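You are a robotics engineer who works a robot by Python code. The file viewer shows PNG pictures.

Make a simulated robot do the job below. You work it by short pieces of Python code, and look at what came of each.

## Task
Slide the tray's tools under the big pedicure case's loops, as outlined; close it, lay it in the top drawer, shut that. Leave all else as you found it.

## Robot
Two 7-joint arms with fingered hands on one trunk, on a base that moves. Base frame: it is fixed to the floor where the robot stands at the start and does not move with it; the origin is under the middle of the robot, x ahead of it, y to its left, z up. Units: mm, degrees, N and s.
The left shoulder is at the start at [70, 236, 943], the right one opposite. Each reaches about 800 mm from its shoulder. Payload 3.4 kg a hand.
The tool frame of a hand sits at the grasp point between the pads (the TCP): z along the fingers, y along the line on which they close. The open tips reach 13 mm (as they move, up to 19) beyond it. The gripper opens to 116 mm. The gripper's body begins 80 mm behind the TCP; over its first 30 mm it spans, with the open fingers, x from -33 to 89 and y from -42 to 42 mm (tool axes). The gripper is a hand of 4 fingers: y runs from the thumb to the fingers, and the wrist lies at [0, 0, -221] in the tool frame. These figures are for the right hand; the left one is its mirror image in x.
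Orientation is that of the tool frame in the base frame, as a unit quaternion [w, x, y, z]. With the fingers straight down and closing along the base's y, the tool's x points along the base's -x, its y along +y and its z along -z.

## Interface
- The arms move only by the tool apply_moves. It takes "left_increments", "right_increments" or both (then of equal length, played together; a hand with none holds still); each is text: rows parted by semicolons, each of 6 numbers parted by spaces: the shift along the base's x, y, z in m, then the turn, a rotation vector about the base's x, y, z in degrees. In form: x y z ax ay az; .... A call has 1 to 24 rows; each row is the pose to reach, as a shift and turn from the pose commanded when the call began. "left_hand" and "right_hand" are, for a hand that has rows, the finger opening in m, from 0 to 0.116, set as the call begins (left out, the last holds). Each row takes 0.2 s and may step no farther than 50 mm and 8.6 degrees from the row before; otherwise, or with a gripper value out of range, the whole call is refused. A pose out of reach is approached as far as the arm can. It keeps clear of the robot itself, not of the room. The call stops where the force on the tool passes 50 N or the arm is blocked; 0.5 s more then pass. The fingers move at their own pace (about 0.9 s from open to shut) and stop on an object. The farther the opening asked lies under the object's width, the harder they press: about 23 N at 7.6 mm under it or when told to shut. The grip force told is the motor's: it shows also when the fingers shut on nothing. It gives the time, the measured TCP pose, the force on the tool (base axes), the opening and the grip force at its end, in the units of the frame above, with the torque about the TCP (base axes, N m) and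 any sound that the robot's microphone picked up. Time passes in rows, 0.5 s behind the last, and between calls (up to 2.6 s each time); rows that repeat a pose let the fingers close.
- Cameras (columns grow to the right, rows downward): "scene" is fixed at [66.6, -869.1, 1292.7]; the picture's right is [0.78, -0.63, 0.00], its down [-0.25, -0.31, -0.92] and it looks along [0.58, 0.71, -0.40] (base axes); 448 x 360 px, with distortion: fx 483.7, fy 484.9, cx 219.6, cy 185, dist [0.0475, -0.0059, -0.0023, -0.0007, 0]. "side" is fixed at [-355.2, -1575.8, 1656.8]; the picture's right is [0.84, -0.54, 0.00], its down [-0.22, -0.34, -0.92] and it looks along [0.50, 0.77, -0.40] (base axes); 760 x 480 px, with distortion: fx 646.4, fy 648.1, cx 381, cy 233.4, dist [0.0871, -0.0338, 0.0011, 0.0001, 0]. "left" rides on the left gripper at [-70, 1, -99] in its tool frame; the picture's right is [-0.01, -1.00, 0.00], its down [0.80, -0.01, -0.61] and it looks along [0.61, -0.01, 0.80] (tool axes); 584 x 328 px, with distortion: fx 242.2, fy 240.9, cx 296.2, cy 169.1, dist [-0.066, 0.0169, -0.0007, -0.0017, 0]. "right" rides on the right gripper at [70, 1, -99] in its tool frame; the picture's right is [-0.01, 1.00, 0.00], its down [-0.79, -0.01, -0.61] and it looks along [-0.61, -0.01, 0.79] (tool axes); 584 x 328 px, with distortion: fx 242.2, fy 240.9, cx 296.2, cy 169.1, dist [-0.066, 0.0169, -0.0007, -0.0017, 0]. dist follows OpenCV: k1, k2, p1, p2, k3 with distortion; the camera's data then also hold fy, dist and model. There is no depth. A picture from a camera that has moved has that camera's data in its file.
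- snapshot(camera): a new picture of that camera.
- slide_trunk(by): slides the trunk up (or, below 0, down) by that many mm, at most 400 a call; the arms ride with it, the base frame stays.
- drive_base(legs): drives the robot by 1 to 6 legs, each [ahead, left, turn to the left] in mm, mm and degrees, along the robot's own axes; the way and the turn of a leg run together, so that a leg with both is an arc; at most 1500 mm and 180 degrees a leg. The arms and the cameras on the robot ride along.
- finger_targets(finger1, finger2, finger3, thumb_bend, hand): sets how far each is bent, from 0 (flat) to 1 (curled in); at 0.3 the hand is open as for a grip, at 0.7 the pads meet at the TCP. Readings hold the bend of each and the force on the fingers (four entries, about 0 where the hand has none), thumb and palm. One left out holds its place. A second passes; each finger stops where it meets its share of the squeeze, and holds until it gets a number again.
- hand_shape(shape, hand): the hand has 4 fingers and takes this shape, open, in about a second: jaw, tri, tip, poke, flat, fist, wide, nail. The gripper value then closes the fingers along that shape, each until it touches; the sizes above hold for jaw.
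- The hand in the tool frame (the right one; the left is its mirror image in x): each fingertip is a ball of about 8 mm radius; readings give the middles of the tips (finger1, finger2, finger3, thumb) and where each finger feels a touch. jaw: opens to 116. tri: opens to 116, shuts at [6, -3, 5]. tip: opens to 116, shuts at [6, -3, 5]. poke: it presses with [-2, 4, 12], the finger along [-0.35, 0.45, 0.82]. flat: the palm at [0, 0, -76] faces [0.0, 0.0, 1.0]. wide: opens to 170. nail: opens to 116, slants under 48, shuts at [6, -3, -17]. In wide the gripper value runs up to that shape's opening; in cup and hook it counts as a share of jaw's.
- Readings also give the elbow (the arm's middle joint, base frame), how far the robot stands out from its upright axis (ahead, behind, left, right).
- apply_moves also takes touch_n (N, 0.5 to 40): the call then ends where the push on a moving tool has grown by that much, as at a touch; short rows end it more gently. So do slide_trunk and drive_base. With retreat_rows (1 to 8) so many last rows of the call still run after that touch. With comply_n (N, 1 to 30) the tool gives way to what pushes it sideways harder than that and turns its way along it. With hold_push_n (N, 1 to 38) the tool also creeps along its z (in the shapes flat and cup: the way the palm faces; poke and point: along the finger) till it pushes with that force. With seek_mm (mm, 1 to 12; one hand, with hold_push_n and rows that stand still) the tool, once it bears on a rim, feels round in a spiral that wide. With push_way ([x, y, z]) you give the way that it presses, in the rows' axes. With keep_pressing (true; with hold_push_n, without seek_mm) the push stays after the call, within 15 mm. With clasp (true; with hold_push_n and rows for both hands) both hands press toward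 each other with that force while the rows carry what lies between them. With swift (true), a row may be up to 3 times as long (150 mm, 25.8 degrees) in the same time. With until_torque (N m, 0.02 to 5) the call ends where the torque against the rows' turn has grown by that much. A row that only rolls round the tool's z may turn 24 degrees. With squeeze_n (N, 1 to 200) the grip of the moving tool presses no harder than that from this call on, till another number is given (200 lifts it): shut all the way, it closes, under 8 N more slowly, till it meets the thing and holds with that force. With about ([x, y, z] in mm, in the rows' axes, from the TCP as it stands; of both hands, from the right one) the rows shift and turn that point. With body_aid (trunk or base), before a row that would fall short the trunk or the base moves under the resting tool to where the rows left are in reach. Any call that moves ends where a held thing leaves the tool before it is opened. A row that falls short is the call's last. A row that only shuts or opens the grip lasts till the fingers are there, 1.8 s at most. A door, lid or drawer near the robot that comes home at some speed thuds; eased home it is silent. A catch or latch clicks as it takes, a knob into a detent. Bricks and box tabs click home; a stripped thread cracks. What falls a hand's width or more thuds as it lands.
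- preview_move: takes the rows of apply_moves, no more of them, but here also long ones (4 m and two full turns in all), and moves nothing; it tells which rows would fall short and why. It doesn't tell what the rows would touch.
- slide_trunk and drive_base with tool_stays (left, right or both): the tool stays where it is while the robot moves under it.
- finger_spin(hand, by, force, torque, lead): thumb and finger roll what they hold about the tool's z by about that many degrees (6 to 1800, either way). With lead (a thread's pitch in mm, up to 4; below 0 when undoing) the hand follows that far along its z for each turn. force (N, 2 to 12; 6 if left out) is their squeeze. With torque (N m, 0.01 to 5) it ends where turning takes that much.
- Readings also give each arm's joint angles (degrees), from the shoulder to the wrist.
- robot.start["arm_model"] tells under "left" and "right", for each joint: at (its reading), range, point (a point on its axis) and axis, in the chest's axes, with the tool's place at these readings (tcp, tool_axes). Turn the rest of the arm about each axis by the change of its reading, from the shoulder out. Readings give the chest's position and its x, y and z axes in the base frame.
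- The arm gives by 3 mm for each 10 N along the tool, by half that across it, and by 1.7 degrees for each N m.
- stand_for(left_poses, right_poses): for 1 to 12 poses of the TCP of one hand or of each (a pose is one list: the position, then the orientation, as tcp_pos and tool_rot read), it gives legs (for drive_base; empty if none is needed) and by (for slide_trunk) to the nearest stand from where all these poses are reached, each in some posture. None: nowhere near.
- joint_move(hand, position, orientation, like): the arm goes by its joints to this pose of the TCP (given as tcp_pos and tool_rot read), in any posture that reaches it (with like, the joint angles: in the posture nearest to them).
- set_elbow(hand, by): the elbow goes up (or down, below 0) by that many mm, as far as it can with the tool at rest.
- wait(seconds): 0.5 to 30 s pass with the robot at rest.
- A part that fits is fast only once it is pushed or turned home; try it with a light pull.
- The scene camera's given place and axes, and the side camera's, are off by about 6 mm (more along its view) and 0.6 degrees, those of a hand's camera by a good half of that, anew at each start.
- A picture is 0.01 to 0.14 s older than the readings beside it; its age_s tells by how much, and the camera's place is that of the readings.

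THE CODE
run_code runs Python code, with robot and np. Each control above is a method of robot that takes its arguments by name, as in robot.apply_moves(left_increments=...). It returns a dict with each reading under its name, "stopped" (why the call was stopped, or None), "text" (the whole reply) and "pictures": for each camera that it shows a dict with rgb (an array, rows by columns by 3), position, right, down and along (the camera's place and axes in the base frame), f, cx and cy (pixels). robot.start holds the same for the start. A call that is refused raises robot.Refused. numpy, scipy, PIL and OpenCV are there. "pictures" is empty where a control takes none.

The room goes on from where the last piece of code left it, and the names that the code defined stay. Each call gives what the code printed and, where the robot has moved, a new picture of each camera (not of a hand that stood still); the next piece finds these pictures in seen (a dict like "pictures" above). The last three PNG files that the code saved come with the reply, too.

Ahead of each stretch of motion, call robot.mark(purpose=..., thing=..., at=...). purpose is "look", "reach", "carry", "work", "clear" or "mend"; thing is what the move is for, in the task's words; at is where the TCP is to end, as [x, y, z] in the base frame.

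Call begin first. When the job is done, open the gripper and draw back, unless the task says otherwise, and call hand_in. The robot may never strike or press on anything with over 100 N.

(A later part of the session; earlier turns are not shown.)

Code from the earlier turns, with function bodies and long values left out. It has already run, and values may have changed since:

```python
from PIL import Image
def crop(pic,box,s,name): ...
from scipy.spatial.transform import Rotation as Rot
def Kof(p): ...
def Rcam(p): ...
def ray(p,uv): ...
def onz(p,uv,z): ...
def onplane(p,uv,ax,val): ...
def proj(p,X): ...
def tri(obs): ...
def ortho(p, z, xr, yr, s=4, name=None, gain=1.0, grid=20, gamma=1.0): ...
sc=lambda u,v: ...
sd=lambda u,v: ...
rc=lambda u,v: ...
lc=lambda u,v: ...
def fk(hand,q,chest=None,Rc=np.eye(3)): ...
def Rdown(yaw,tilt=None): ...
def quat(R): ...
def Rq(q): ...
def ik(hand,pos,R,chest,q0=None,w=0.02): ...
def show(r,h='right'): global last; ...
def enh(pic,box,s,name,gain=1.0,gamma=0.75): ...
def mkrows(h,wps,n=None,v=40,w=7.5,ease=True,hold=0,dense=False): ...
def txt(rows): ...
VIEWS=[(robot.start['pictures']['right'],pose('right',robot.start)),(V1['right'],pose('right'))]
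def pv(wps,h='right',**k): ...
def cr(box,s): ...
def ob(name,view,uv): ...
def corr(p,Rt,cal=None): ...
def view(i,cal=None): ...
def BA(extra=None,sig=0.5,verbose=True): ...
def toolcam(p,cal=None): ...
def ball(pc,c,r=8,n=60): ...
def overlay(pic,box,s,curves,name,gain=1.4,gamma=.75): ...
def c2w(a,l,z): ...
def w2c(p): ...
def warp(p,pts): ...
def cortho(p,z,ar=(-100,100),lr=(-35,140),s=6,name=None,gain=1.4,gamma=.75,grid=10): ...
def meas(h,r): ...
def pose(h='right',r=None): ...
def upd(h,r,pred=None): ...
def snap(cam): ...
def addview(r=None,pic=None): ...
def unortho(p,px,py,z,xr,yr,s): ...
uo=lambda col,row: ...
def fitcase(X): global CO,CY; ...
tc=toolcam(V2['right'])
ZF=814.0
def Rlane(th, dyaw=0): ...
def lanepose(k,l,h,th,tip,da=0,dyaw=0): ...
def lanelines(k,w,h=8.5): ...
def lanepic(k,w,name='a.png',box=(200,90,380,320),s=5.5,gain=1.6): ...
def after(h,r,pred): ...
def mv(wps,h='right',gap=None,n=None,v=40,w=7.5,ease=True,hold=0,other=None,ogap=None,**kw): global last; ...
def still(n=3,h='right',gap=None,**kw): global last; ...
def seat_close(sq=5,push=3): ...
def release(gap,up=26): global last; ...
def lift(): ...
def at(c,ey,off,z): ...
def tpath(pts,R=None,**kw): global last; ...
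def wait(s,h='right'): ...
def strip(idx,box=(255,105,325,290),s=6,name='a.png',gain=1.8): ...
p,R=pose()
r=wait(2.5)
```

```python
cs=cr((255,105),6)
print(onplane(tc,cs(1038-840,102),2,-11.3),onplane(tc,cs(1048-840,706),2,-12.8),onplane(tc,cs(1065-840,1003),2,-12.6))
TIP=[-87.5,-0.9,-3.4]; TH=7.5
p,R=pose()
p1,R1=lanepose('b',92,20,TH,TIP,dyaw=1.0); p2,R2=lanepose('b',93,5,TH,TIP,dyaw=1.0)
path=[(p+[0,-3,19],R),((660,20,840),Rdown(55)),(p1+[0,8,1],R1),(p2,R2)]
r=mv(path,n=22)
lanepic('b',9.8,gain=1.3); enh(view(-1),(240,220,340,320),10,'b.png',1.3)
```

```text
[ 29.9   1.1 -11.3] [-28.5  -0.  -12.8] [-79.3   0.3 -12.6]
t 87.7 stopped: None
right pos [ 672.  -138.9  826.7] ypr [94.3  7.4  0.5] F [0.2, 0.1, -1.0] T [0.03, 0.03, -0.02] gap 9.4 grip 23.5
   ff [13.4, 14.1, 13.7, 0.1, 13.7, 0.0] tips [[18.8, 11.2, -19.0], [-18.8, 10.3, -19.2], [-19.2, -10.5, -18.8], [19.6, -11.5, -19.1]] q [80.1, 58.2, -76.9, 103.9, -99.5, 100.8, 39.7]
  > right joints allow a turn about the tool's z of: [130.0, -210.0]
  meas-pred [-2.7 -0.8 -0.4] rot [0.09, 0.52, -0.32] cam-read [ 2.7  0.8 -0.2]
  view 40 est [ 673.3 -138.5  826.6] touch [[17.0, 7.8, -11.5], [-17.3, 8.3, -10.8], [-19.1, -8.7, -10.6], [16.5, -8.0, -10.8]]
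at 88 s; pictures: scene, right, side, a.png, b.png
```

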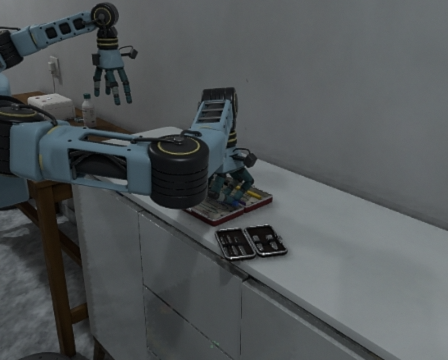

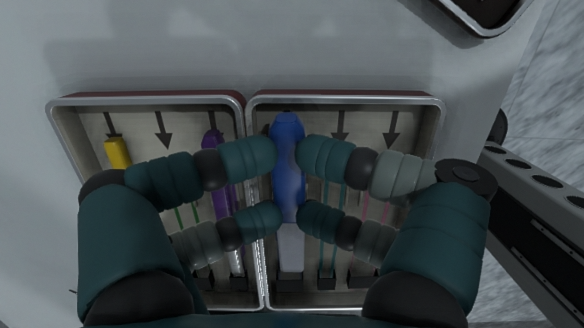

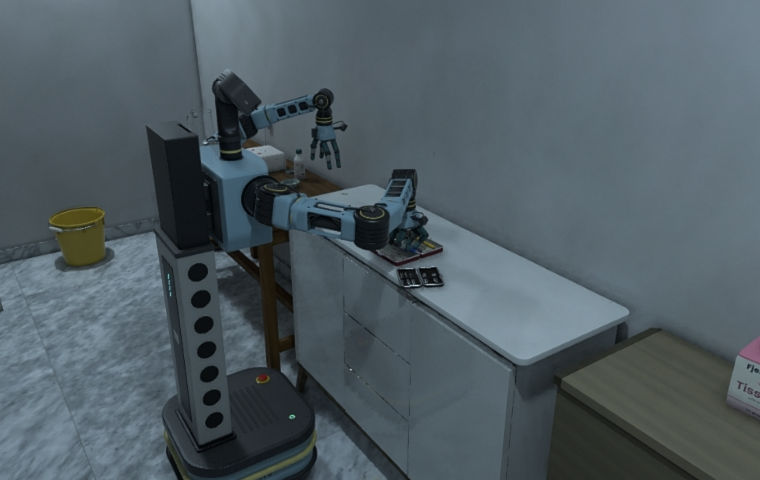

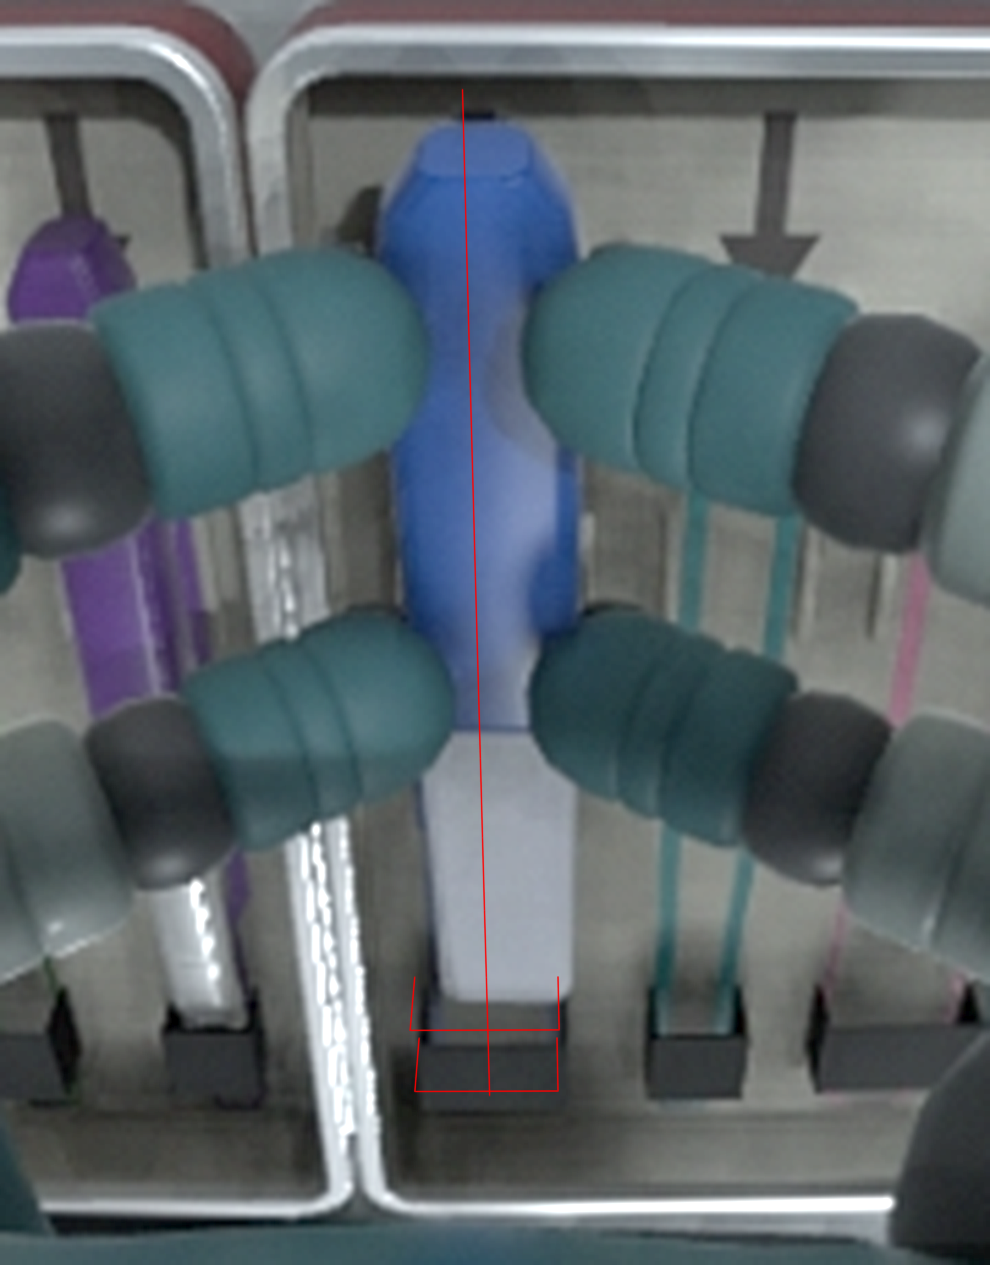

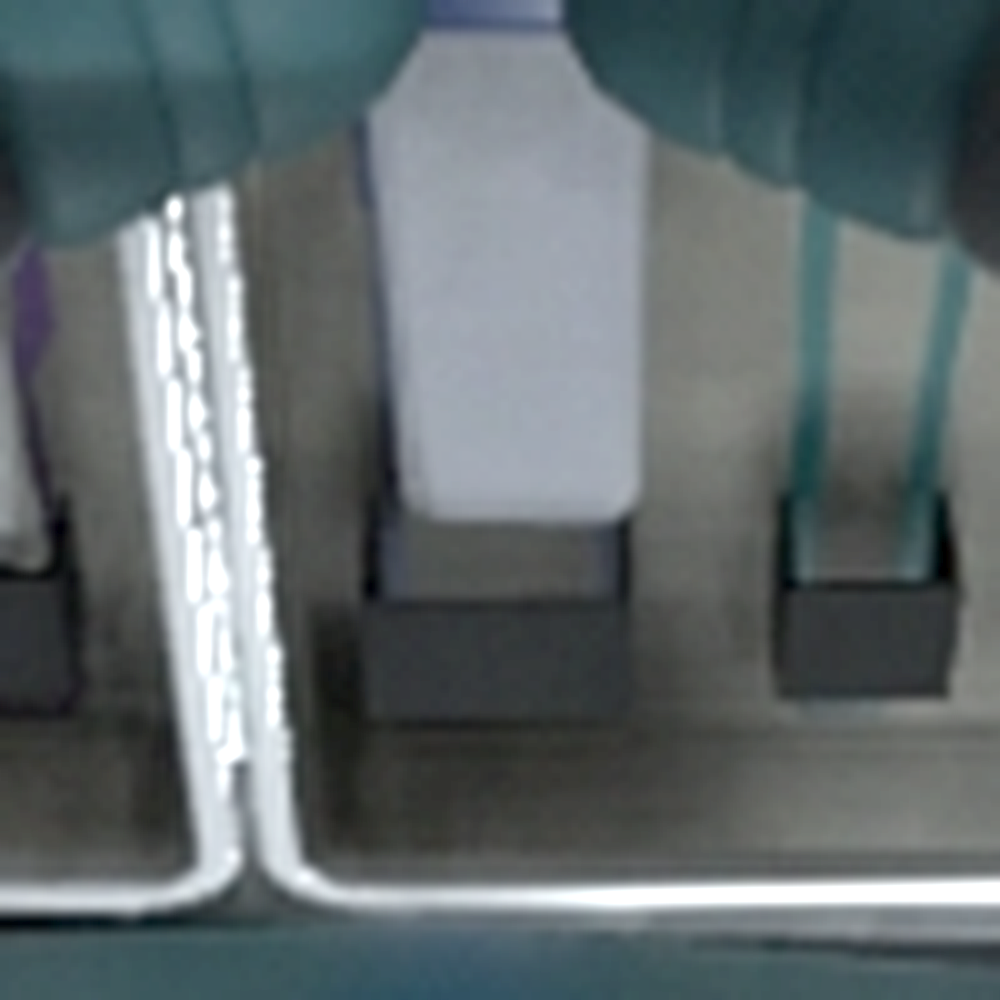

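```python
def insert(l0,l1,da,dyaw,h=0.8,touch=1.8,th=None):
    p,R=pose(); t=w2c(p+R@TIP); print('tip now',t)
    yaw=np.degrees(np.arctan2((R@[-1,0,0])[1],(R@[-1,0,0])[0]))+dyaw
    Rn=Rdown(yaw)@Rot.from_euler('y',th or TH,degrees=True).as_matrix()
    pa=c2w(t[0]+da,l0,ZF+h+0.2)-Rn@TIP; pb=c2w(t[0]+da,l1,ZF+h)-Rn@TIP
    r=mv([(pa,Rn),(pb,Rn)],v=3.5,ease=False,touch_n=touch)
    p,R=pose(); print('tip',w2c(p+R@TIP)); return r
robot.mark(purpose='work',thing='the blue tool under its loop',at=[674,-125,823])
r=insert(96,106,1.7,-0.6)
lanepic('b',9.8,gain=1.3); enh(view(-1),(240,220,340,320),10,'b.png',1.3)
```

```text
tip now [-21.4  92.4 818.8]
t 89.3 stopped: None
right pos [ 674.5 -125.6  822. ] ypr [93.6  7.5 -0.2] F [0.6, -0.7, 0.1] T [-0.03, 0.02, -0.01] gap 9.4 grip 22.3
   ff [13.5, 14.0, 13.6, 0.0, 13.7, 0.1] tips [[18.8, 11.2, -19.0], [-18.8, 10.3, -19.2], [-19.2, -10.5, -18.8], [19.6, -11.5, -19.1]] q [79.6, 56.4, -77.1, 104.3, -100.3, 100.2, 42.4]
  > right joints allow a turn about the tool's z of: [130.0, -210.0]
  meas-pred [ 1.4 -0.2 -1.1] rot [0.05, -0.25, 0.01] cam-read [ 0.5  1.  -0.5]
  view 41 est [ 674.8 -125.1  821.8] touch [[17.7, 7.8, -11.0], [-18.5, 8.1, -10.3], [-19.5, -8.3, -10.9], [16.8, -8.2, -11.0]]
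tip [-18.3 105.7 813.8]
at 89 s; pictures: scene, right, side, a.png, b.png
```

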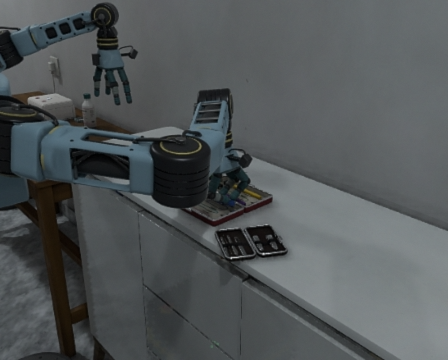

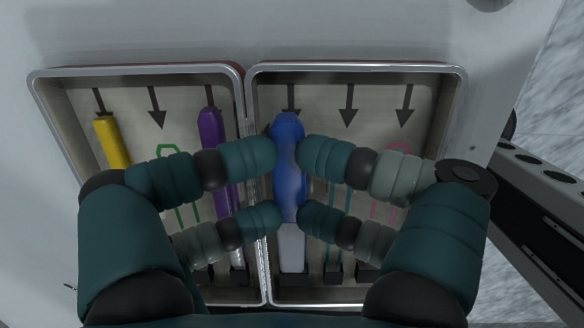

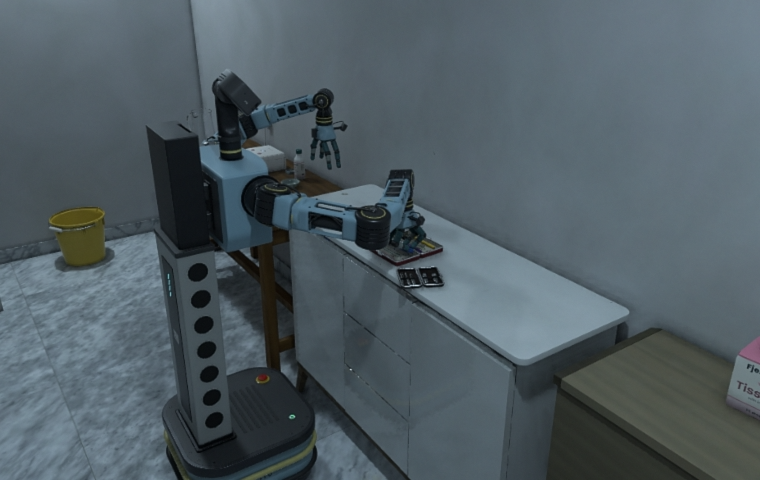

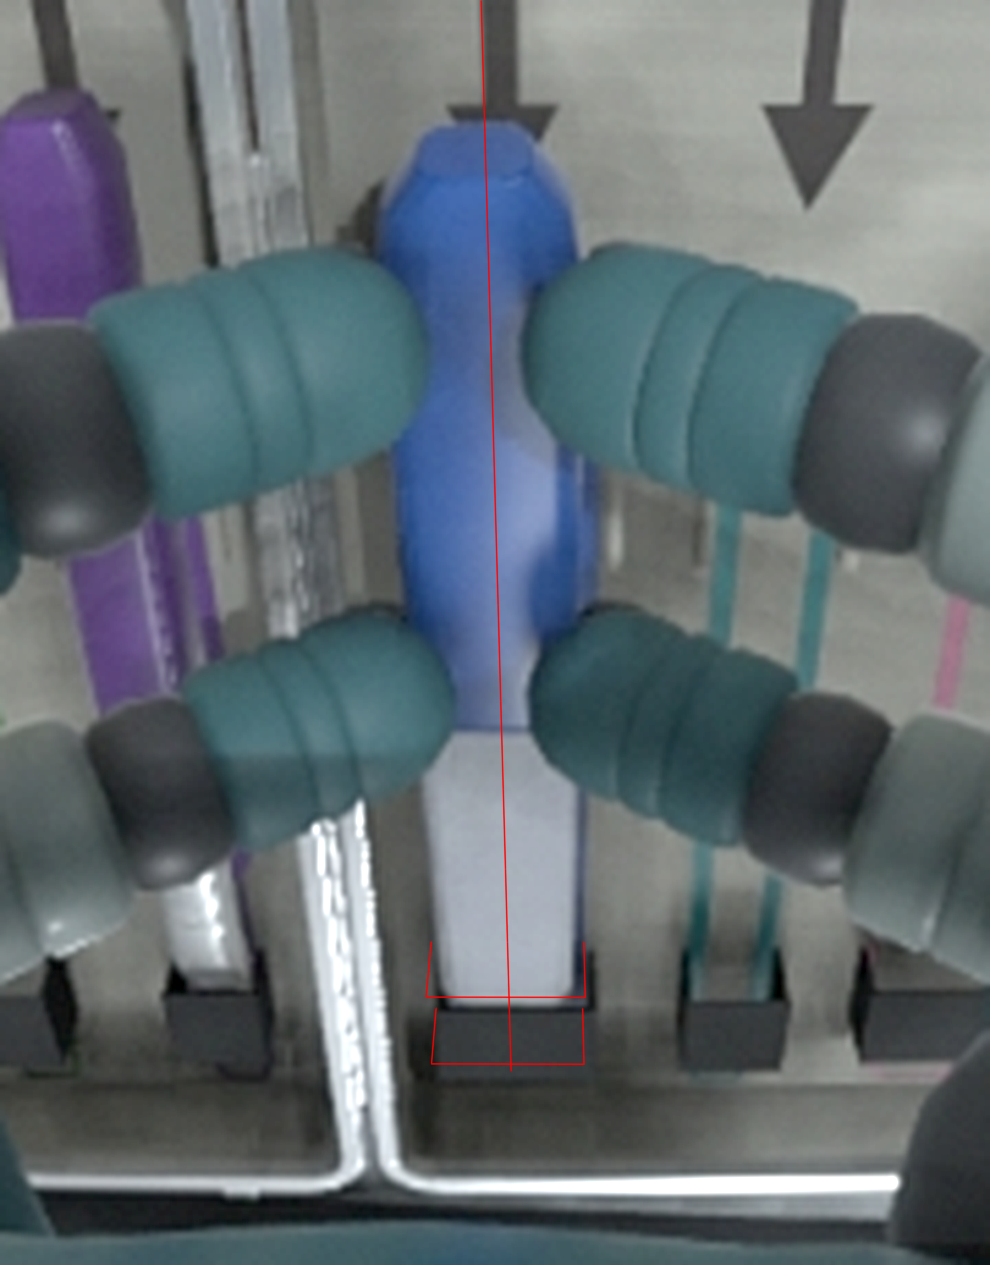

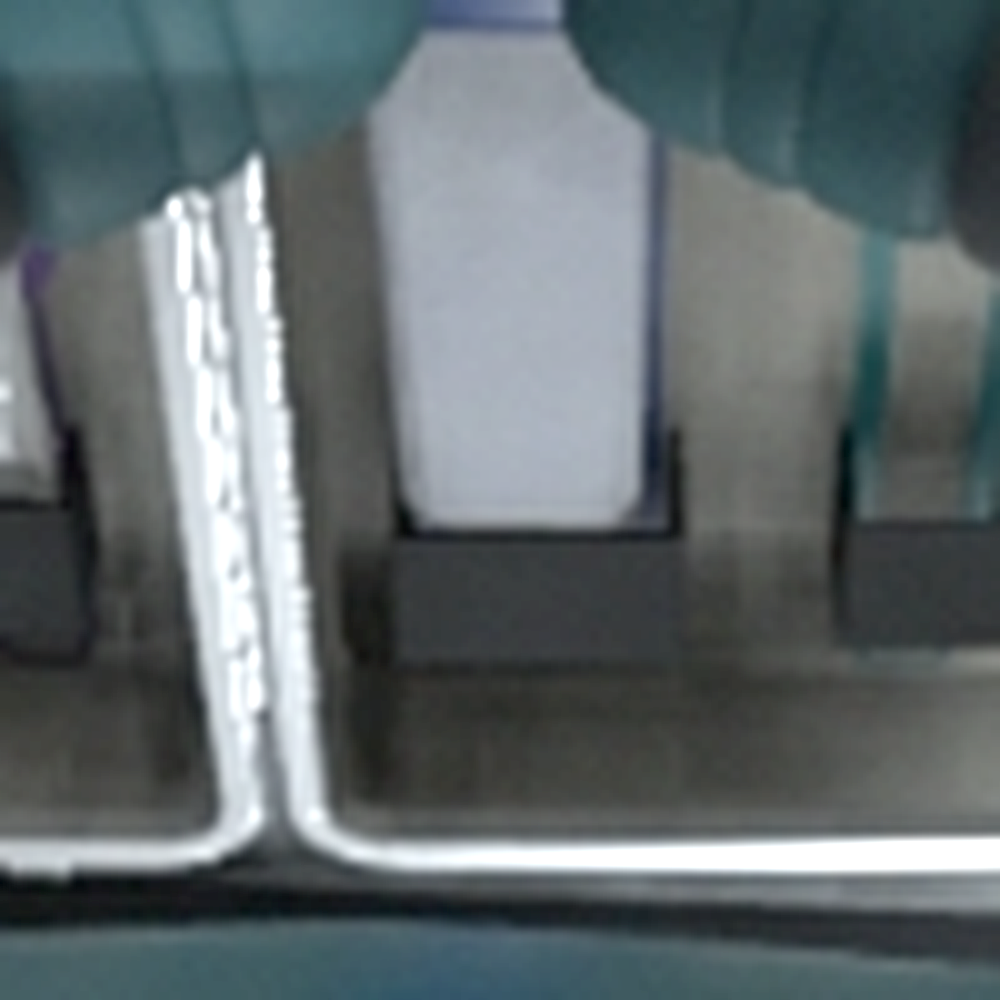

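```python
p,R=pose(); d=c2w(-1.1,1.0,0)-c2w(0,0,0)
r=mv([(p+d,None)],n=2,ease=False)
enh(view(-1),(200,90,380,320),5.5,'c.png',1.3)
robot.mark(purpose='clear',thing='the blue tool',at=[674,-124,848])
release(17)
enh(view(-1),(150,40,430,300),5,'b.png',1.5)
```

```text
t 89.8 stopped: None
right pos [ 674.7 -125.3  822.4] ypr [93.6  7.5 -0.2] F [0.0, -0.2, -0.1] T [-0.02, 0.01, 0.0] gap 9.4 grip 22.7
   ff [13.6, 13.9, 13.5, 0.0, 13.8, 0.0] tips [[18.8, 11.2, -19.0], [-18.8, 10.3, -19.2], [-19.2, -10.5, -18.8], [19.6, -11.5, -19.1]] q [79.6, 56.4, -77.1, 104.2, -100.3, 100.3, 42.4]
  > right joints allow a turn about the tool's z of: [130.0, -210.0]
  meas-pred [ 1.3 -0.6  0.4] rot [0.0, 0.0, 0.0] cam-read [ 0.4  1.  -0.5]
  view 42 est [ 674.4 -124.6  822. ] touch [[17.2, 8.4, -10.8], [-17.5, 8.3, -10.7], [-18.7, -6.6, -11.1], [17.0, -7.9, -10.8]]
t 92.0 stopped: None
right pos [ 673.6 -123.4  848.9] ypr [93.6  7.5 -0.2] F [0.1, -0.1, 0.1] T [-0.04, -0.02, -0.01] gap 17.2 grip 0.1
   ff [0.0, 0.1, 0.0, 0.0, 0.1, 0.0] tips [[18.5, 15.4, -17.1], [-18.5, 16.2, -16.5], [-19.1, -16.6, -18.1], [19.5, -16.5, -17.6]] q [82.0, 56.1, -75.4, 104.2, -98.2, 103.5, 42.4]
  > right joints allow a turn about the tool's z of: [130.0, -210.0]
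  meas-pred [-0.   0.7  0.8] rot [0.0, -0.0, 0.0] cam-read [ 1.5 -0.9 -0.2]
  view 43 est [ 674.4 -124.1  848.5] touch None
at 92 s; pictures: scene, right, side, c.png, b.png
```

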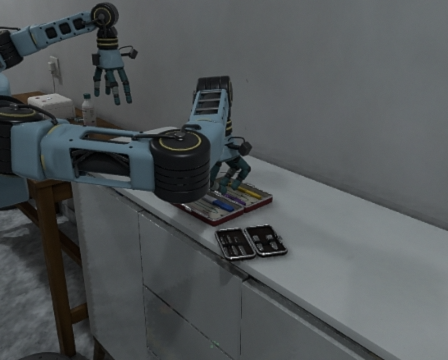

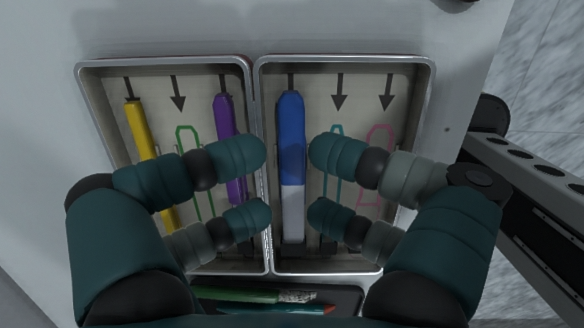

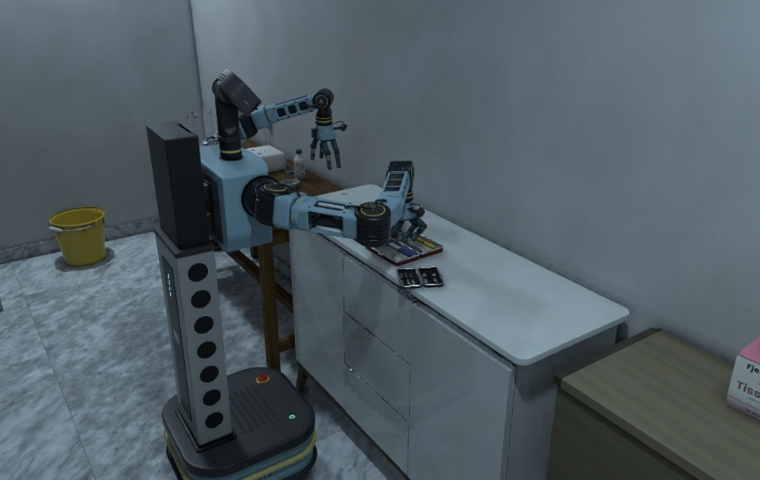

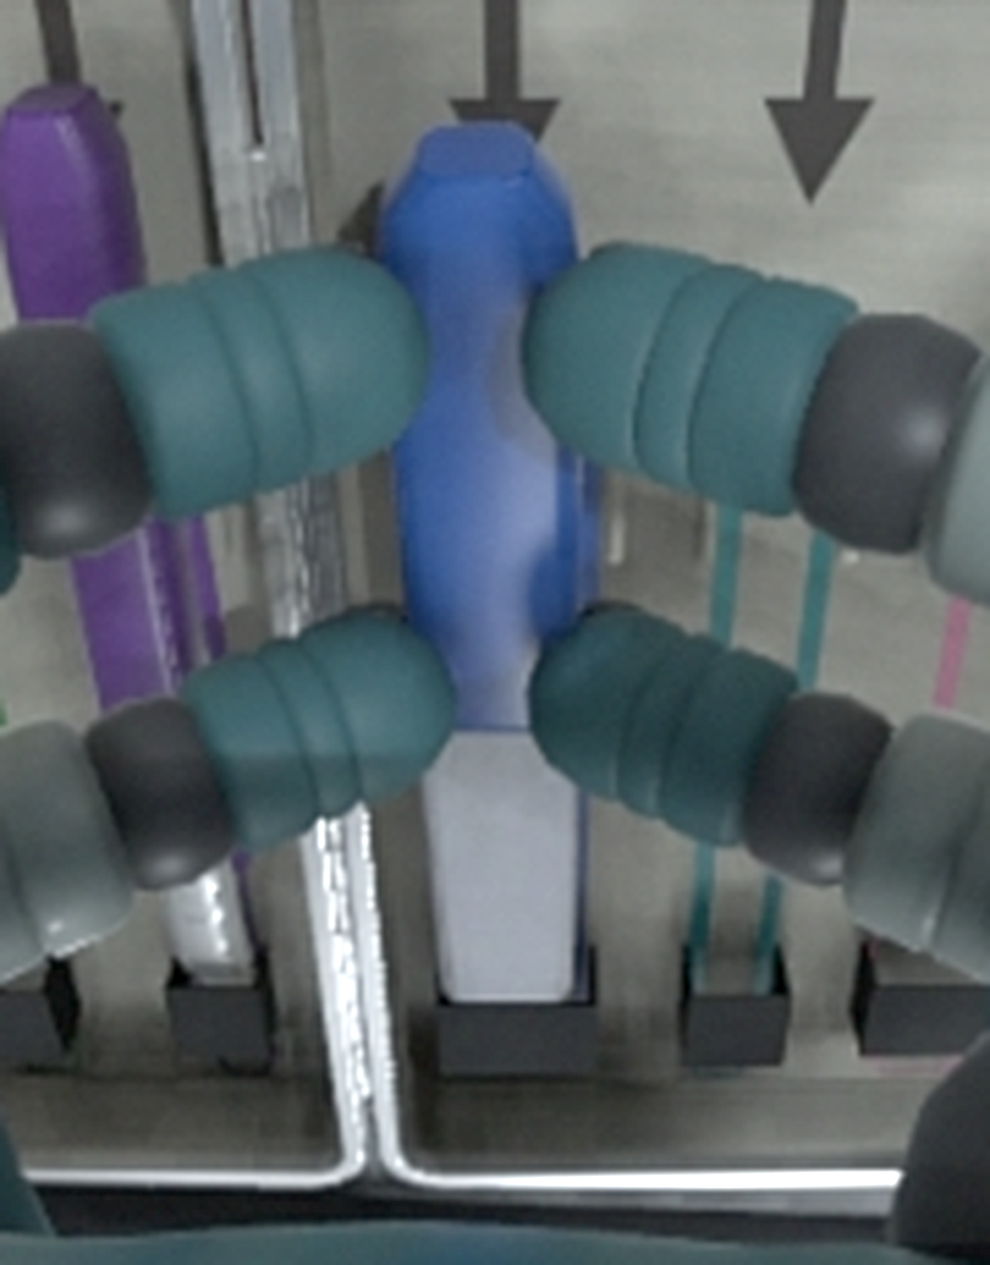

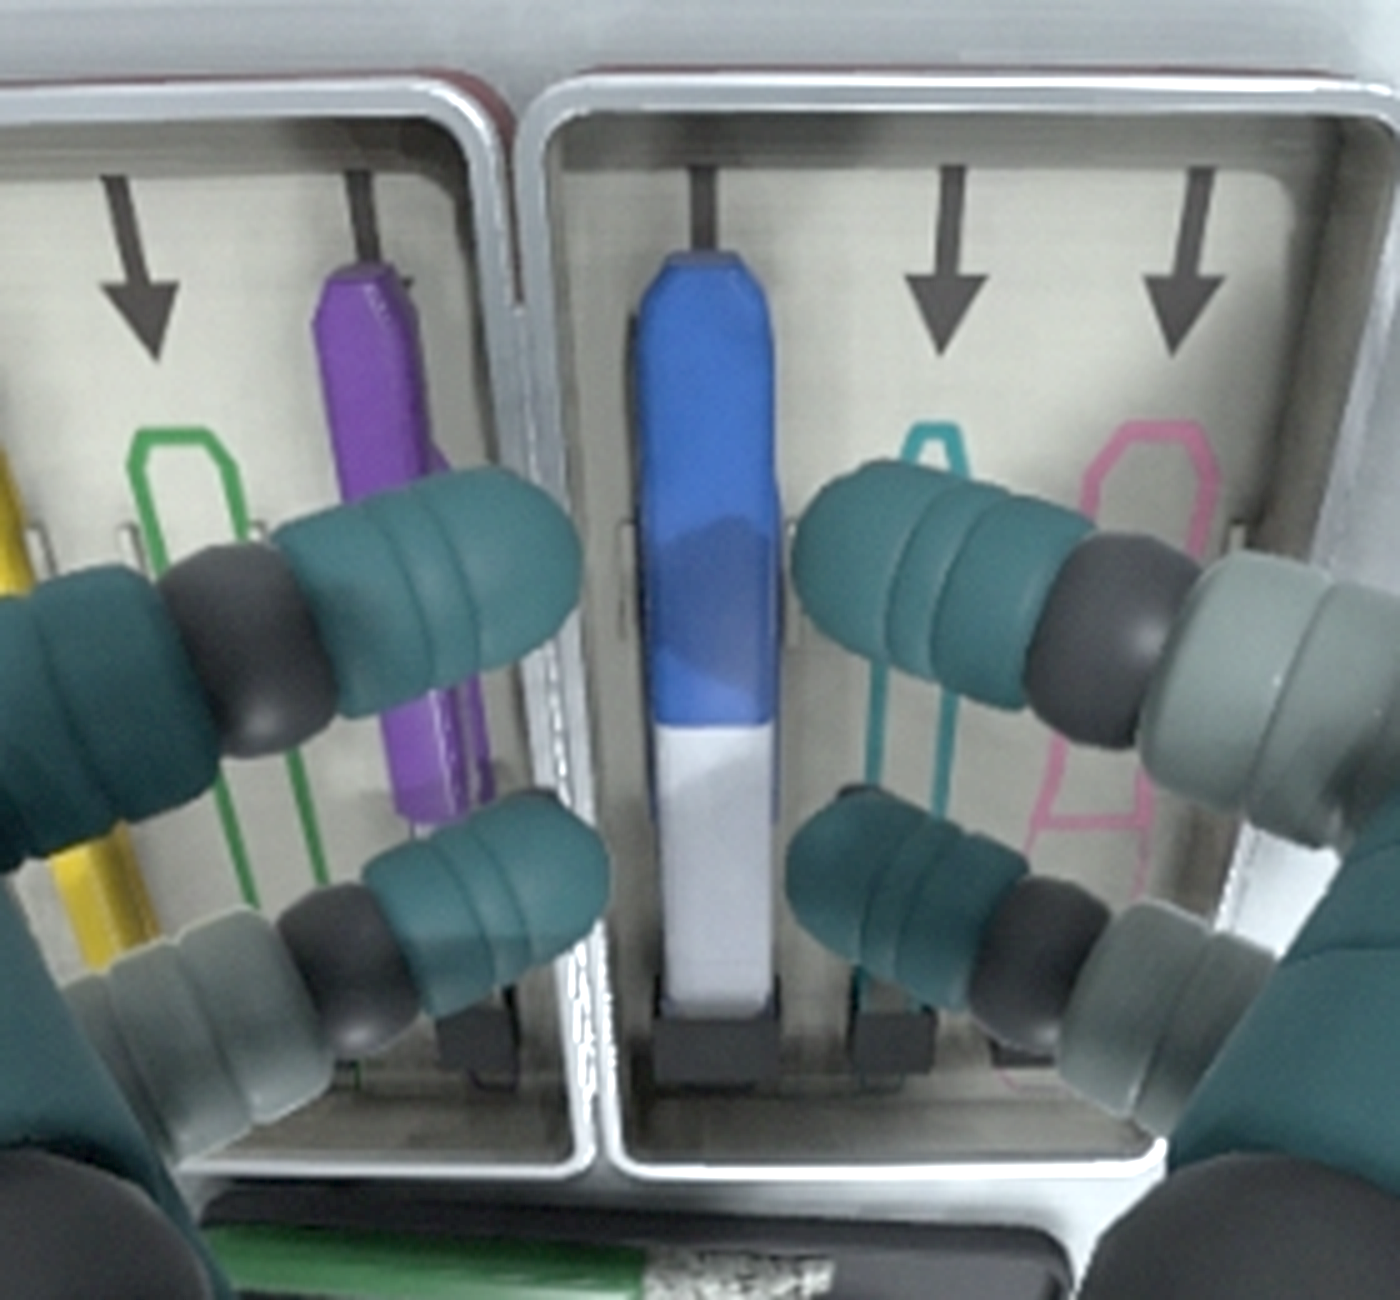

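```python
ims=[ortho(view(i),820,(590,790),(10,140),4.0,None,gain=2.0,gamma=.7,grid=10) for i in (33,39,43)]
Image.fromarray(np.hstack(ims)).save('a.png')
```

```text
at 92 s; pictures: a.png
```

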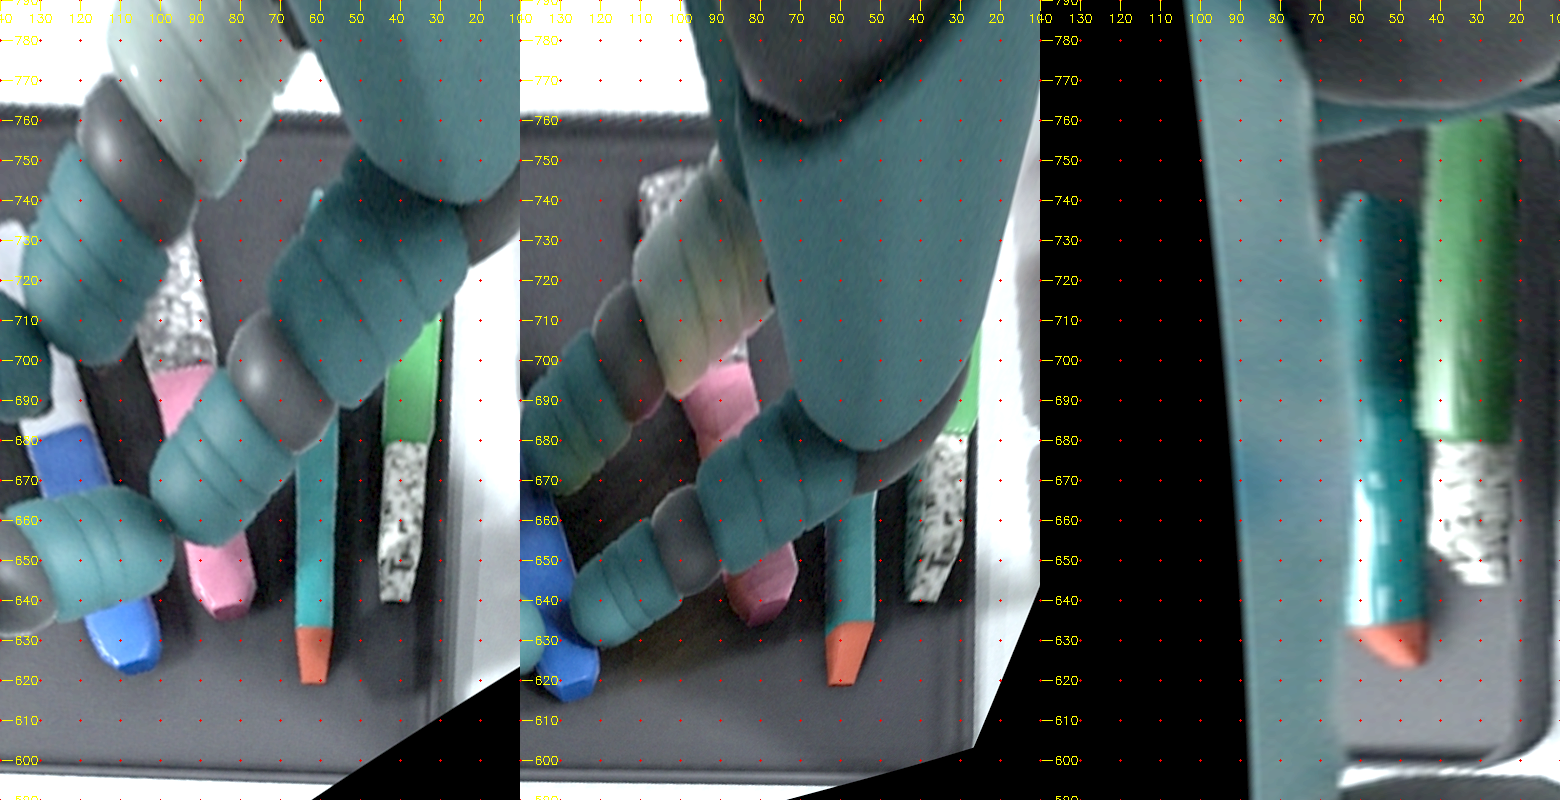

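```python
robot.mark(purpose='reach',thing='the pink tool on the tray',at=[663,103,805])
Rb=Rdown(10.5); c=np.array([666.5,85,0]); ey=Rb@[0,1,0]
r=mv([((668,0,848),Rdown(45)),(at(c,ey,6,830),Rb),(at(c,ey,6,814),Rb)],n=16,gap=25)
enh(view(-1),(140,60,440,300),5,'a.png',1.8)
```

```text
t 95.7 stopped: None
right pos [664.   92.3 815.2] ypr [10.7  0.2 -0.1] F [0.5, 0.2, -0.3] T [0.01, -0.04, -0.02] gap 25.6 grip 0.1
   ff [0.0, 0.1, 0.0, 0.0, 0.0, 0.0] tips [[19.0, 20.3, -16.7], [-19.2, 20.4, -17.1], [-18.7, -20.2, -17.9], [18.9, -21.0, -17.9]] q [78.2, 25.3, -76.8, 95.6, -99.9, 99.0, 147.5]
  > right joints allow a turn about the tool's z of: [30.0, -320.0]
  meas-pred [-1.5  1.2  1.8] rot [-0.14, 0.22, 0.17] cam-read [-0.2 -0.4  1.1]
  view 44 est [663.9  92.1 815.8] touch None
at 96 s; pictures: scene, right, side, a.png
```

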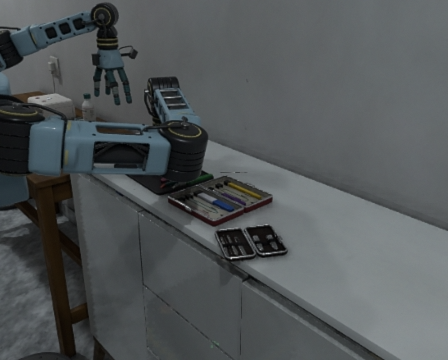

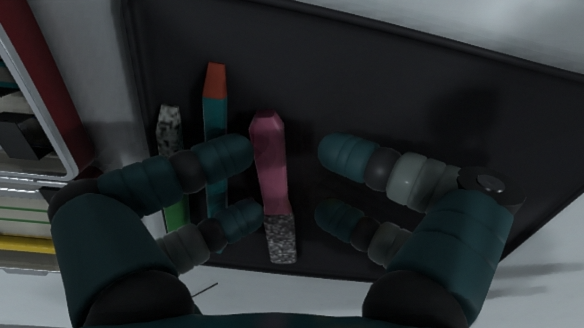

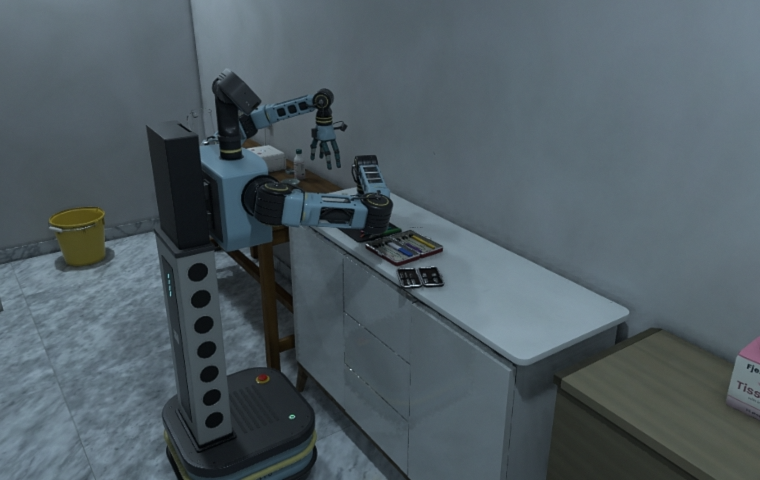

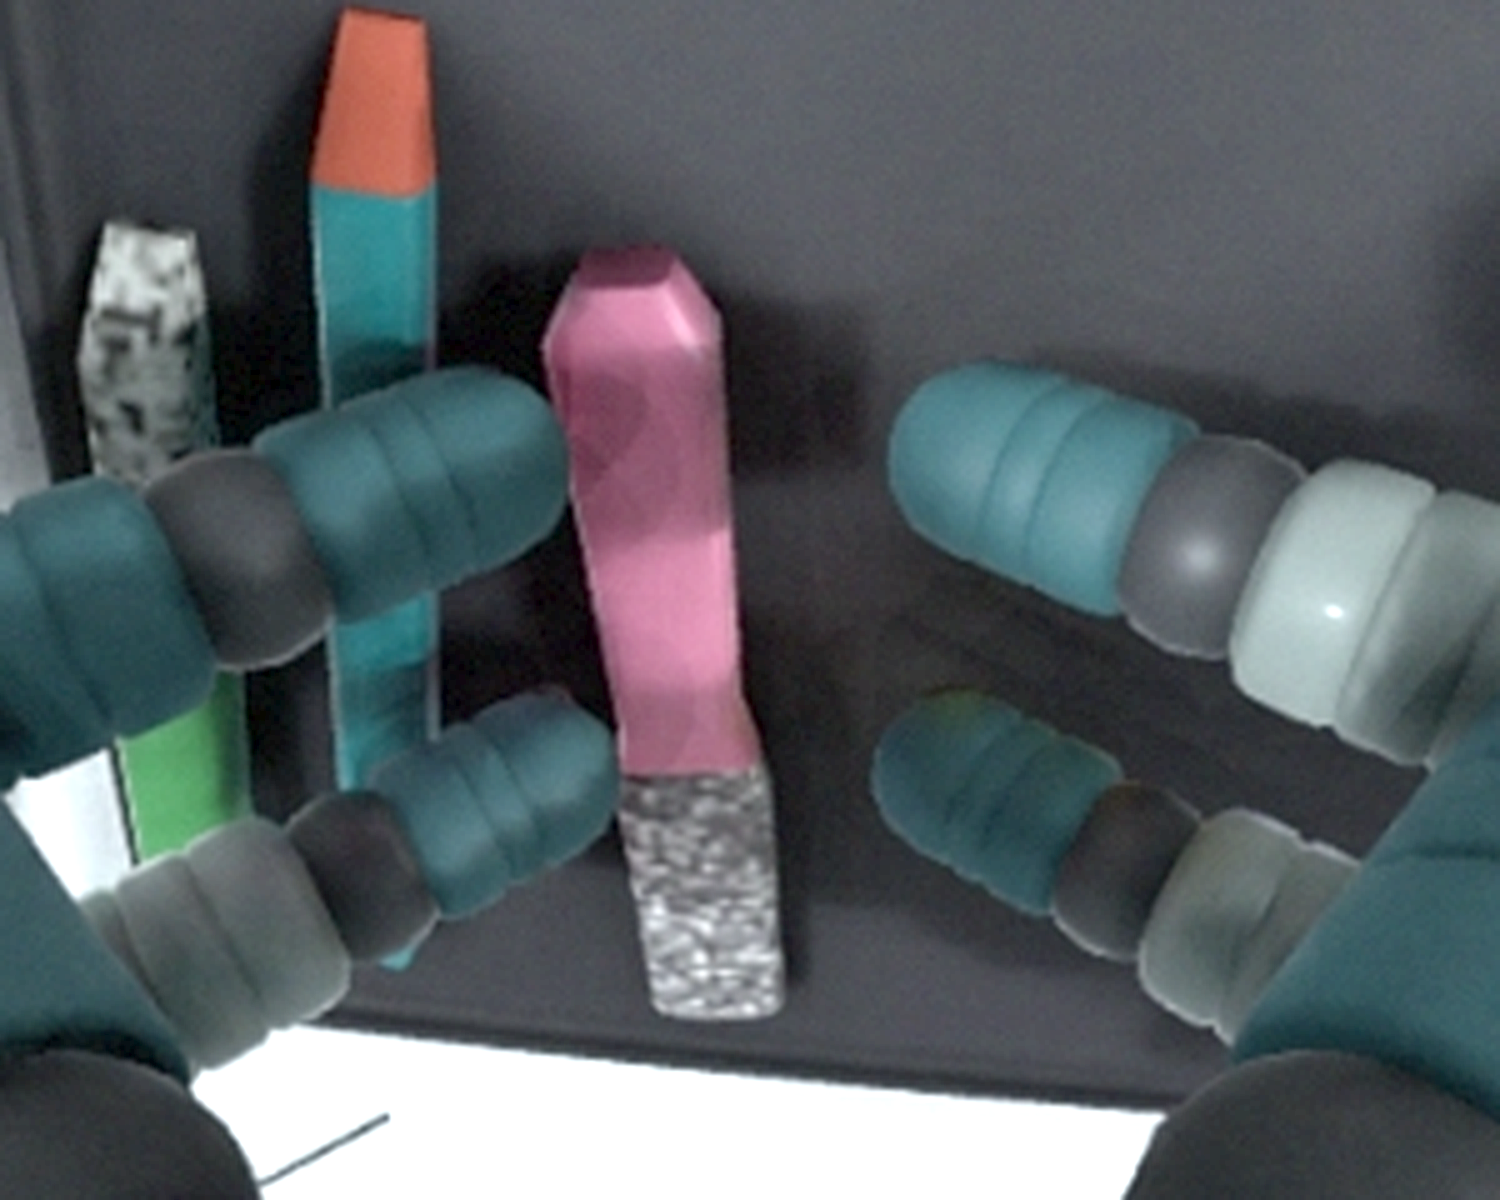

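```python
r=tpath([(0,813),(0.5,811),(3,810),(7,808.5),(11,807.3),(13,806.5)])
enh(view(-1),(140,60,440,300),5,'a.png',1.8)
r=still(3,hold_push_n=8)
print(r.get('right_touch'))
```

```text
t 97.2 stopped: None
right pos [664.4 102.4 805.5] ypr [10.7  0.2 -0.1] F [0.3, 0.0, 2.3] T [-0.06, 0.03, 0.05] gap 25.1 grip 0.0
   ff [0.1, 0.1, 0.1, 0.0, 2.0, 0.0] tips [[19.0, 20.3, -16.7], [-19.2, 20.4, -17.1], [-18.7, -20.2, -17.9], [18.7, -21.2, -16.9]] q [77.5, 23.4, -77.7, 94.4, -100.9, 98.1, 148.2]
  > right joints allow a turn about the tool's z of: [20.0, -320.0]
  meas-pred [ 2.5 -2.1 -0.8] rot [0.0, 0.0, 0.0] cam-read [-0.9  0.8  0.3]
  view 45 est [664.  102.8 805.7] touch [None, None, None, [17.2, -19.2, -8.2]]
t 98.0 stopped: None
right pos [663.  104.3 805.5] ypr [10.7  0.1  0. ] F [2.6, -2.0, 6.8] T [-0.01, 0.02, -0.01] gap 25.1 grip 0.0
   ff [1.0, 1.2, 1.8, 0.0, 3.2, 0.0] tips [[19.2, 20.4, -18.1], [-19.3, 19.8, -17.9], [-18.6, -20.7, -17.9], [18.4, -19.4, -18.2]] q [77.4, 23.4, -77.7, 94.5, -101.1, 97.9, 148.3]
  > right joints allow a turn about the tool's z of: [30.0, -320.0]
  meas-pred [-0.8  1.5 -0.4] rot [0.12, -0.1, -0.0] cam-read [ 0.4 -0.  -0.5]
  view 46 est [663.5 103.7 805.4] touch [[16.9, 18.5, -9.1], [-20.1, 18.2, -9.1], [-19.7, -17.7, -8.7], [18.5, -17.8, -9.2]]
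  meanF [1.13, -0.7, 4.18]
[[16.9, 18.5, -9.1], [-20.1, 18.2, -9.1], [-19.7, -17.7, -8.7], [18.5, -17.8, -9.2]]
at 98 s; pictures: scene, right, side, a.png
```

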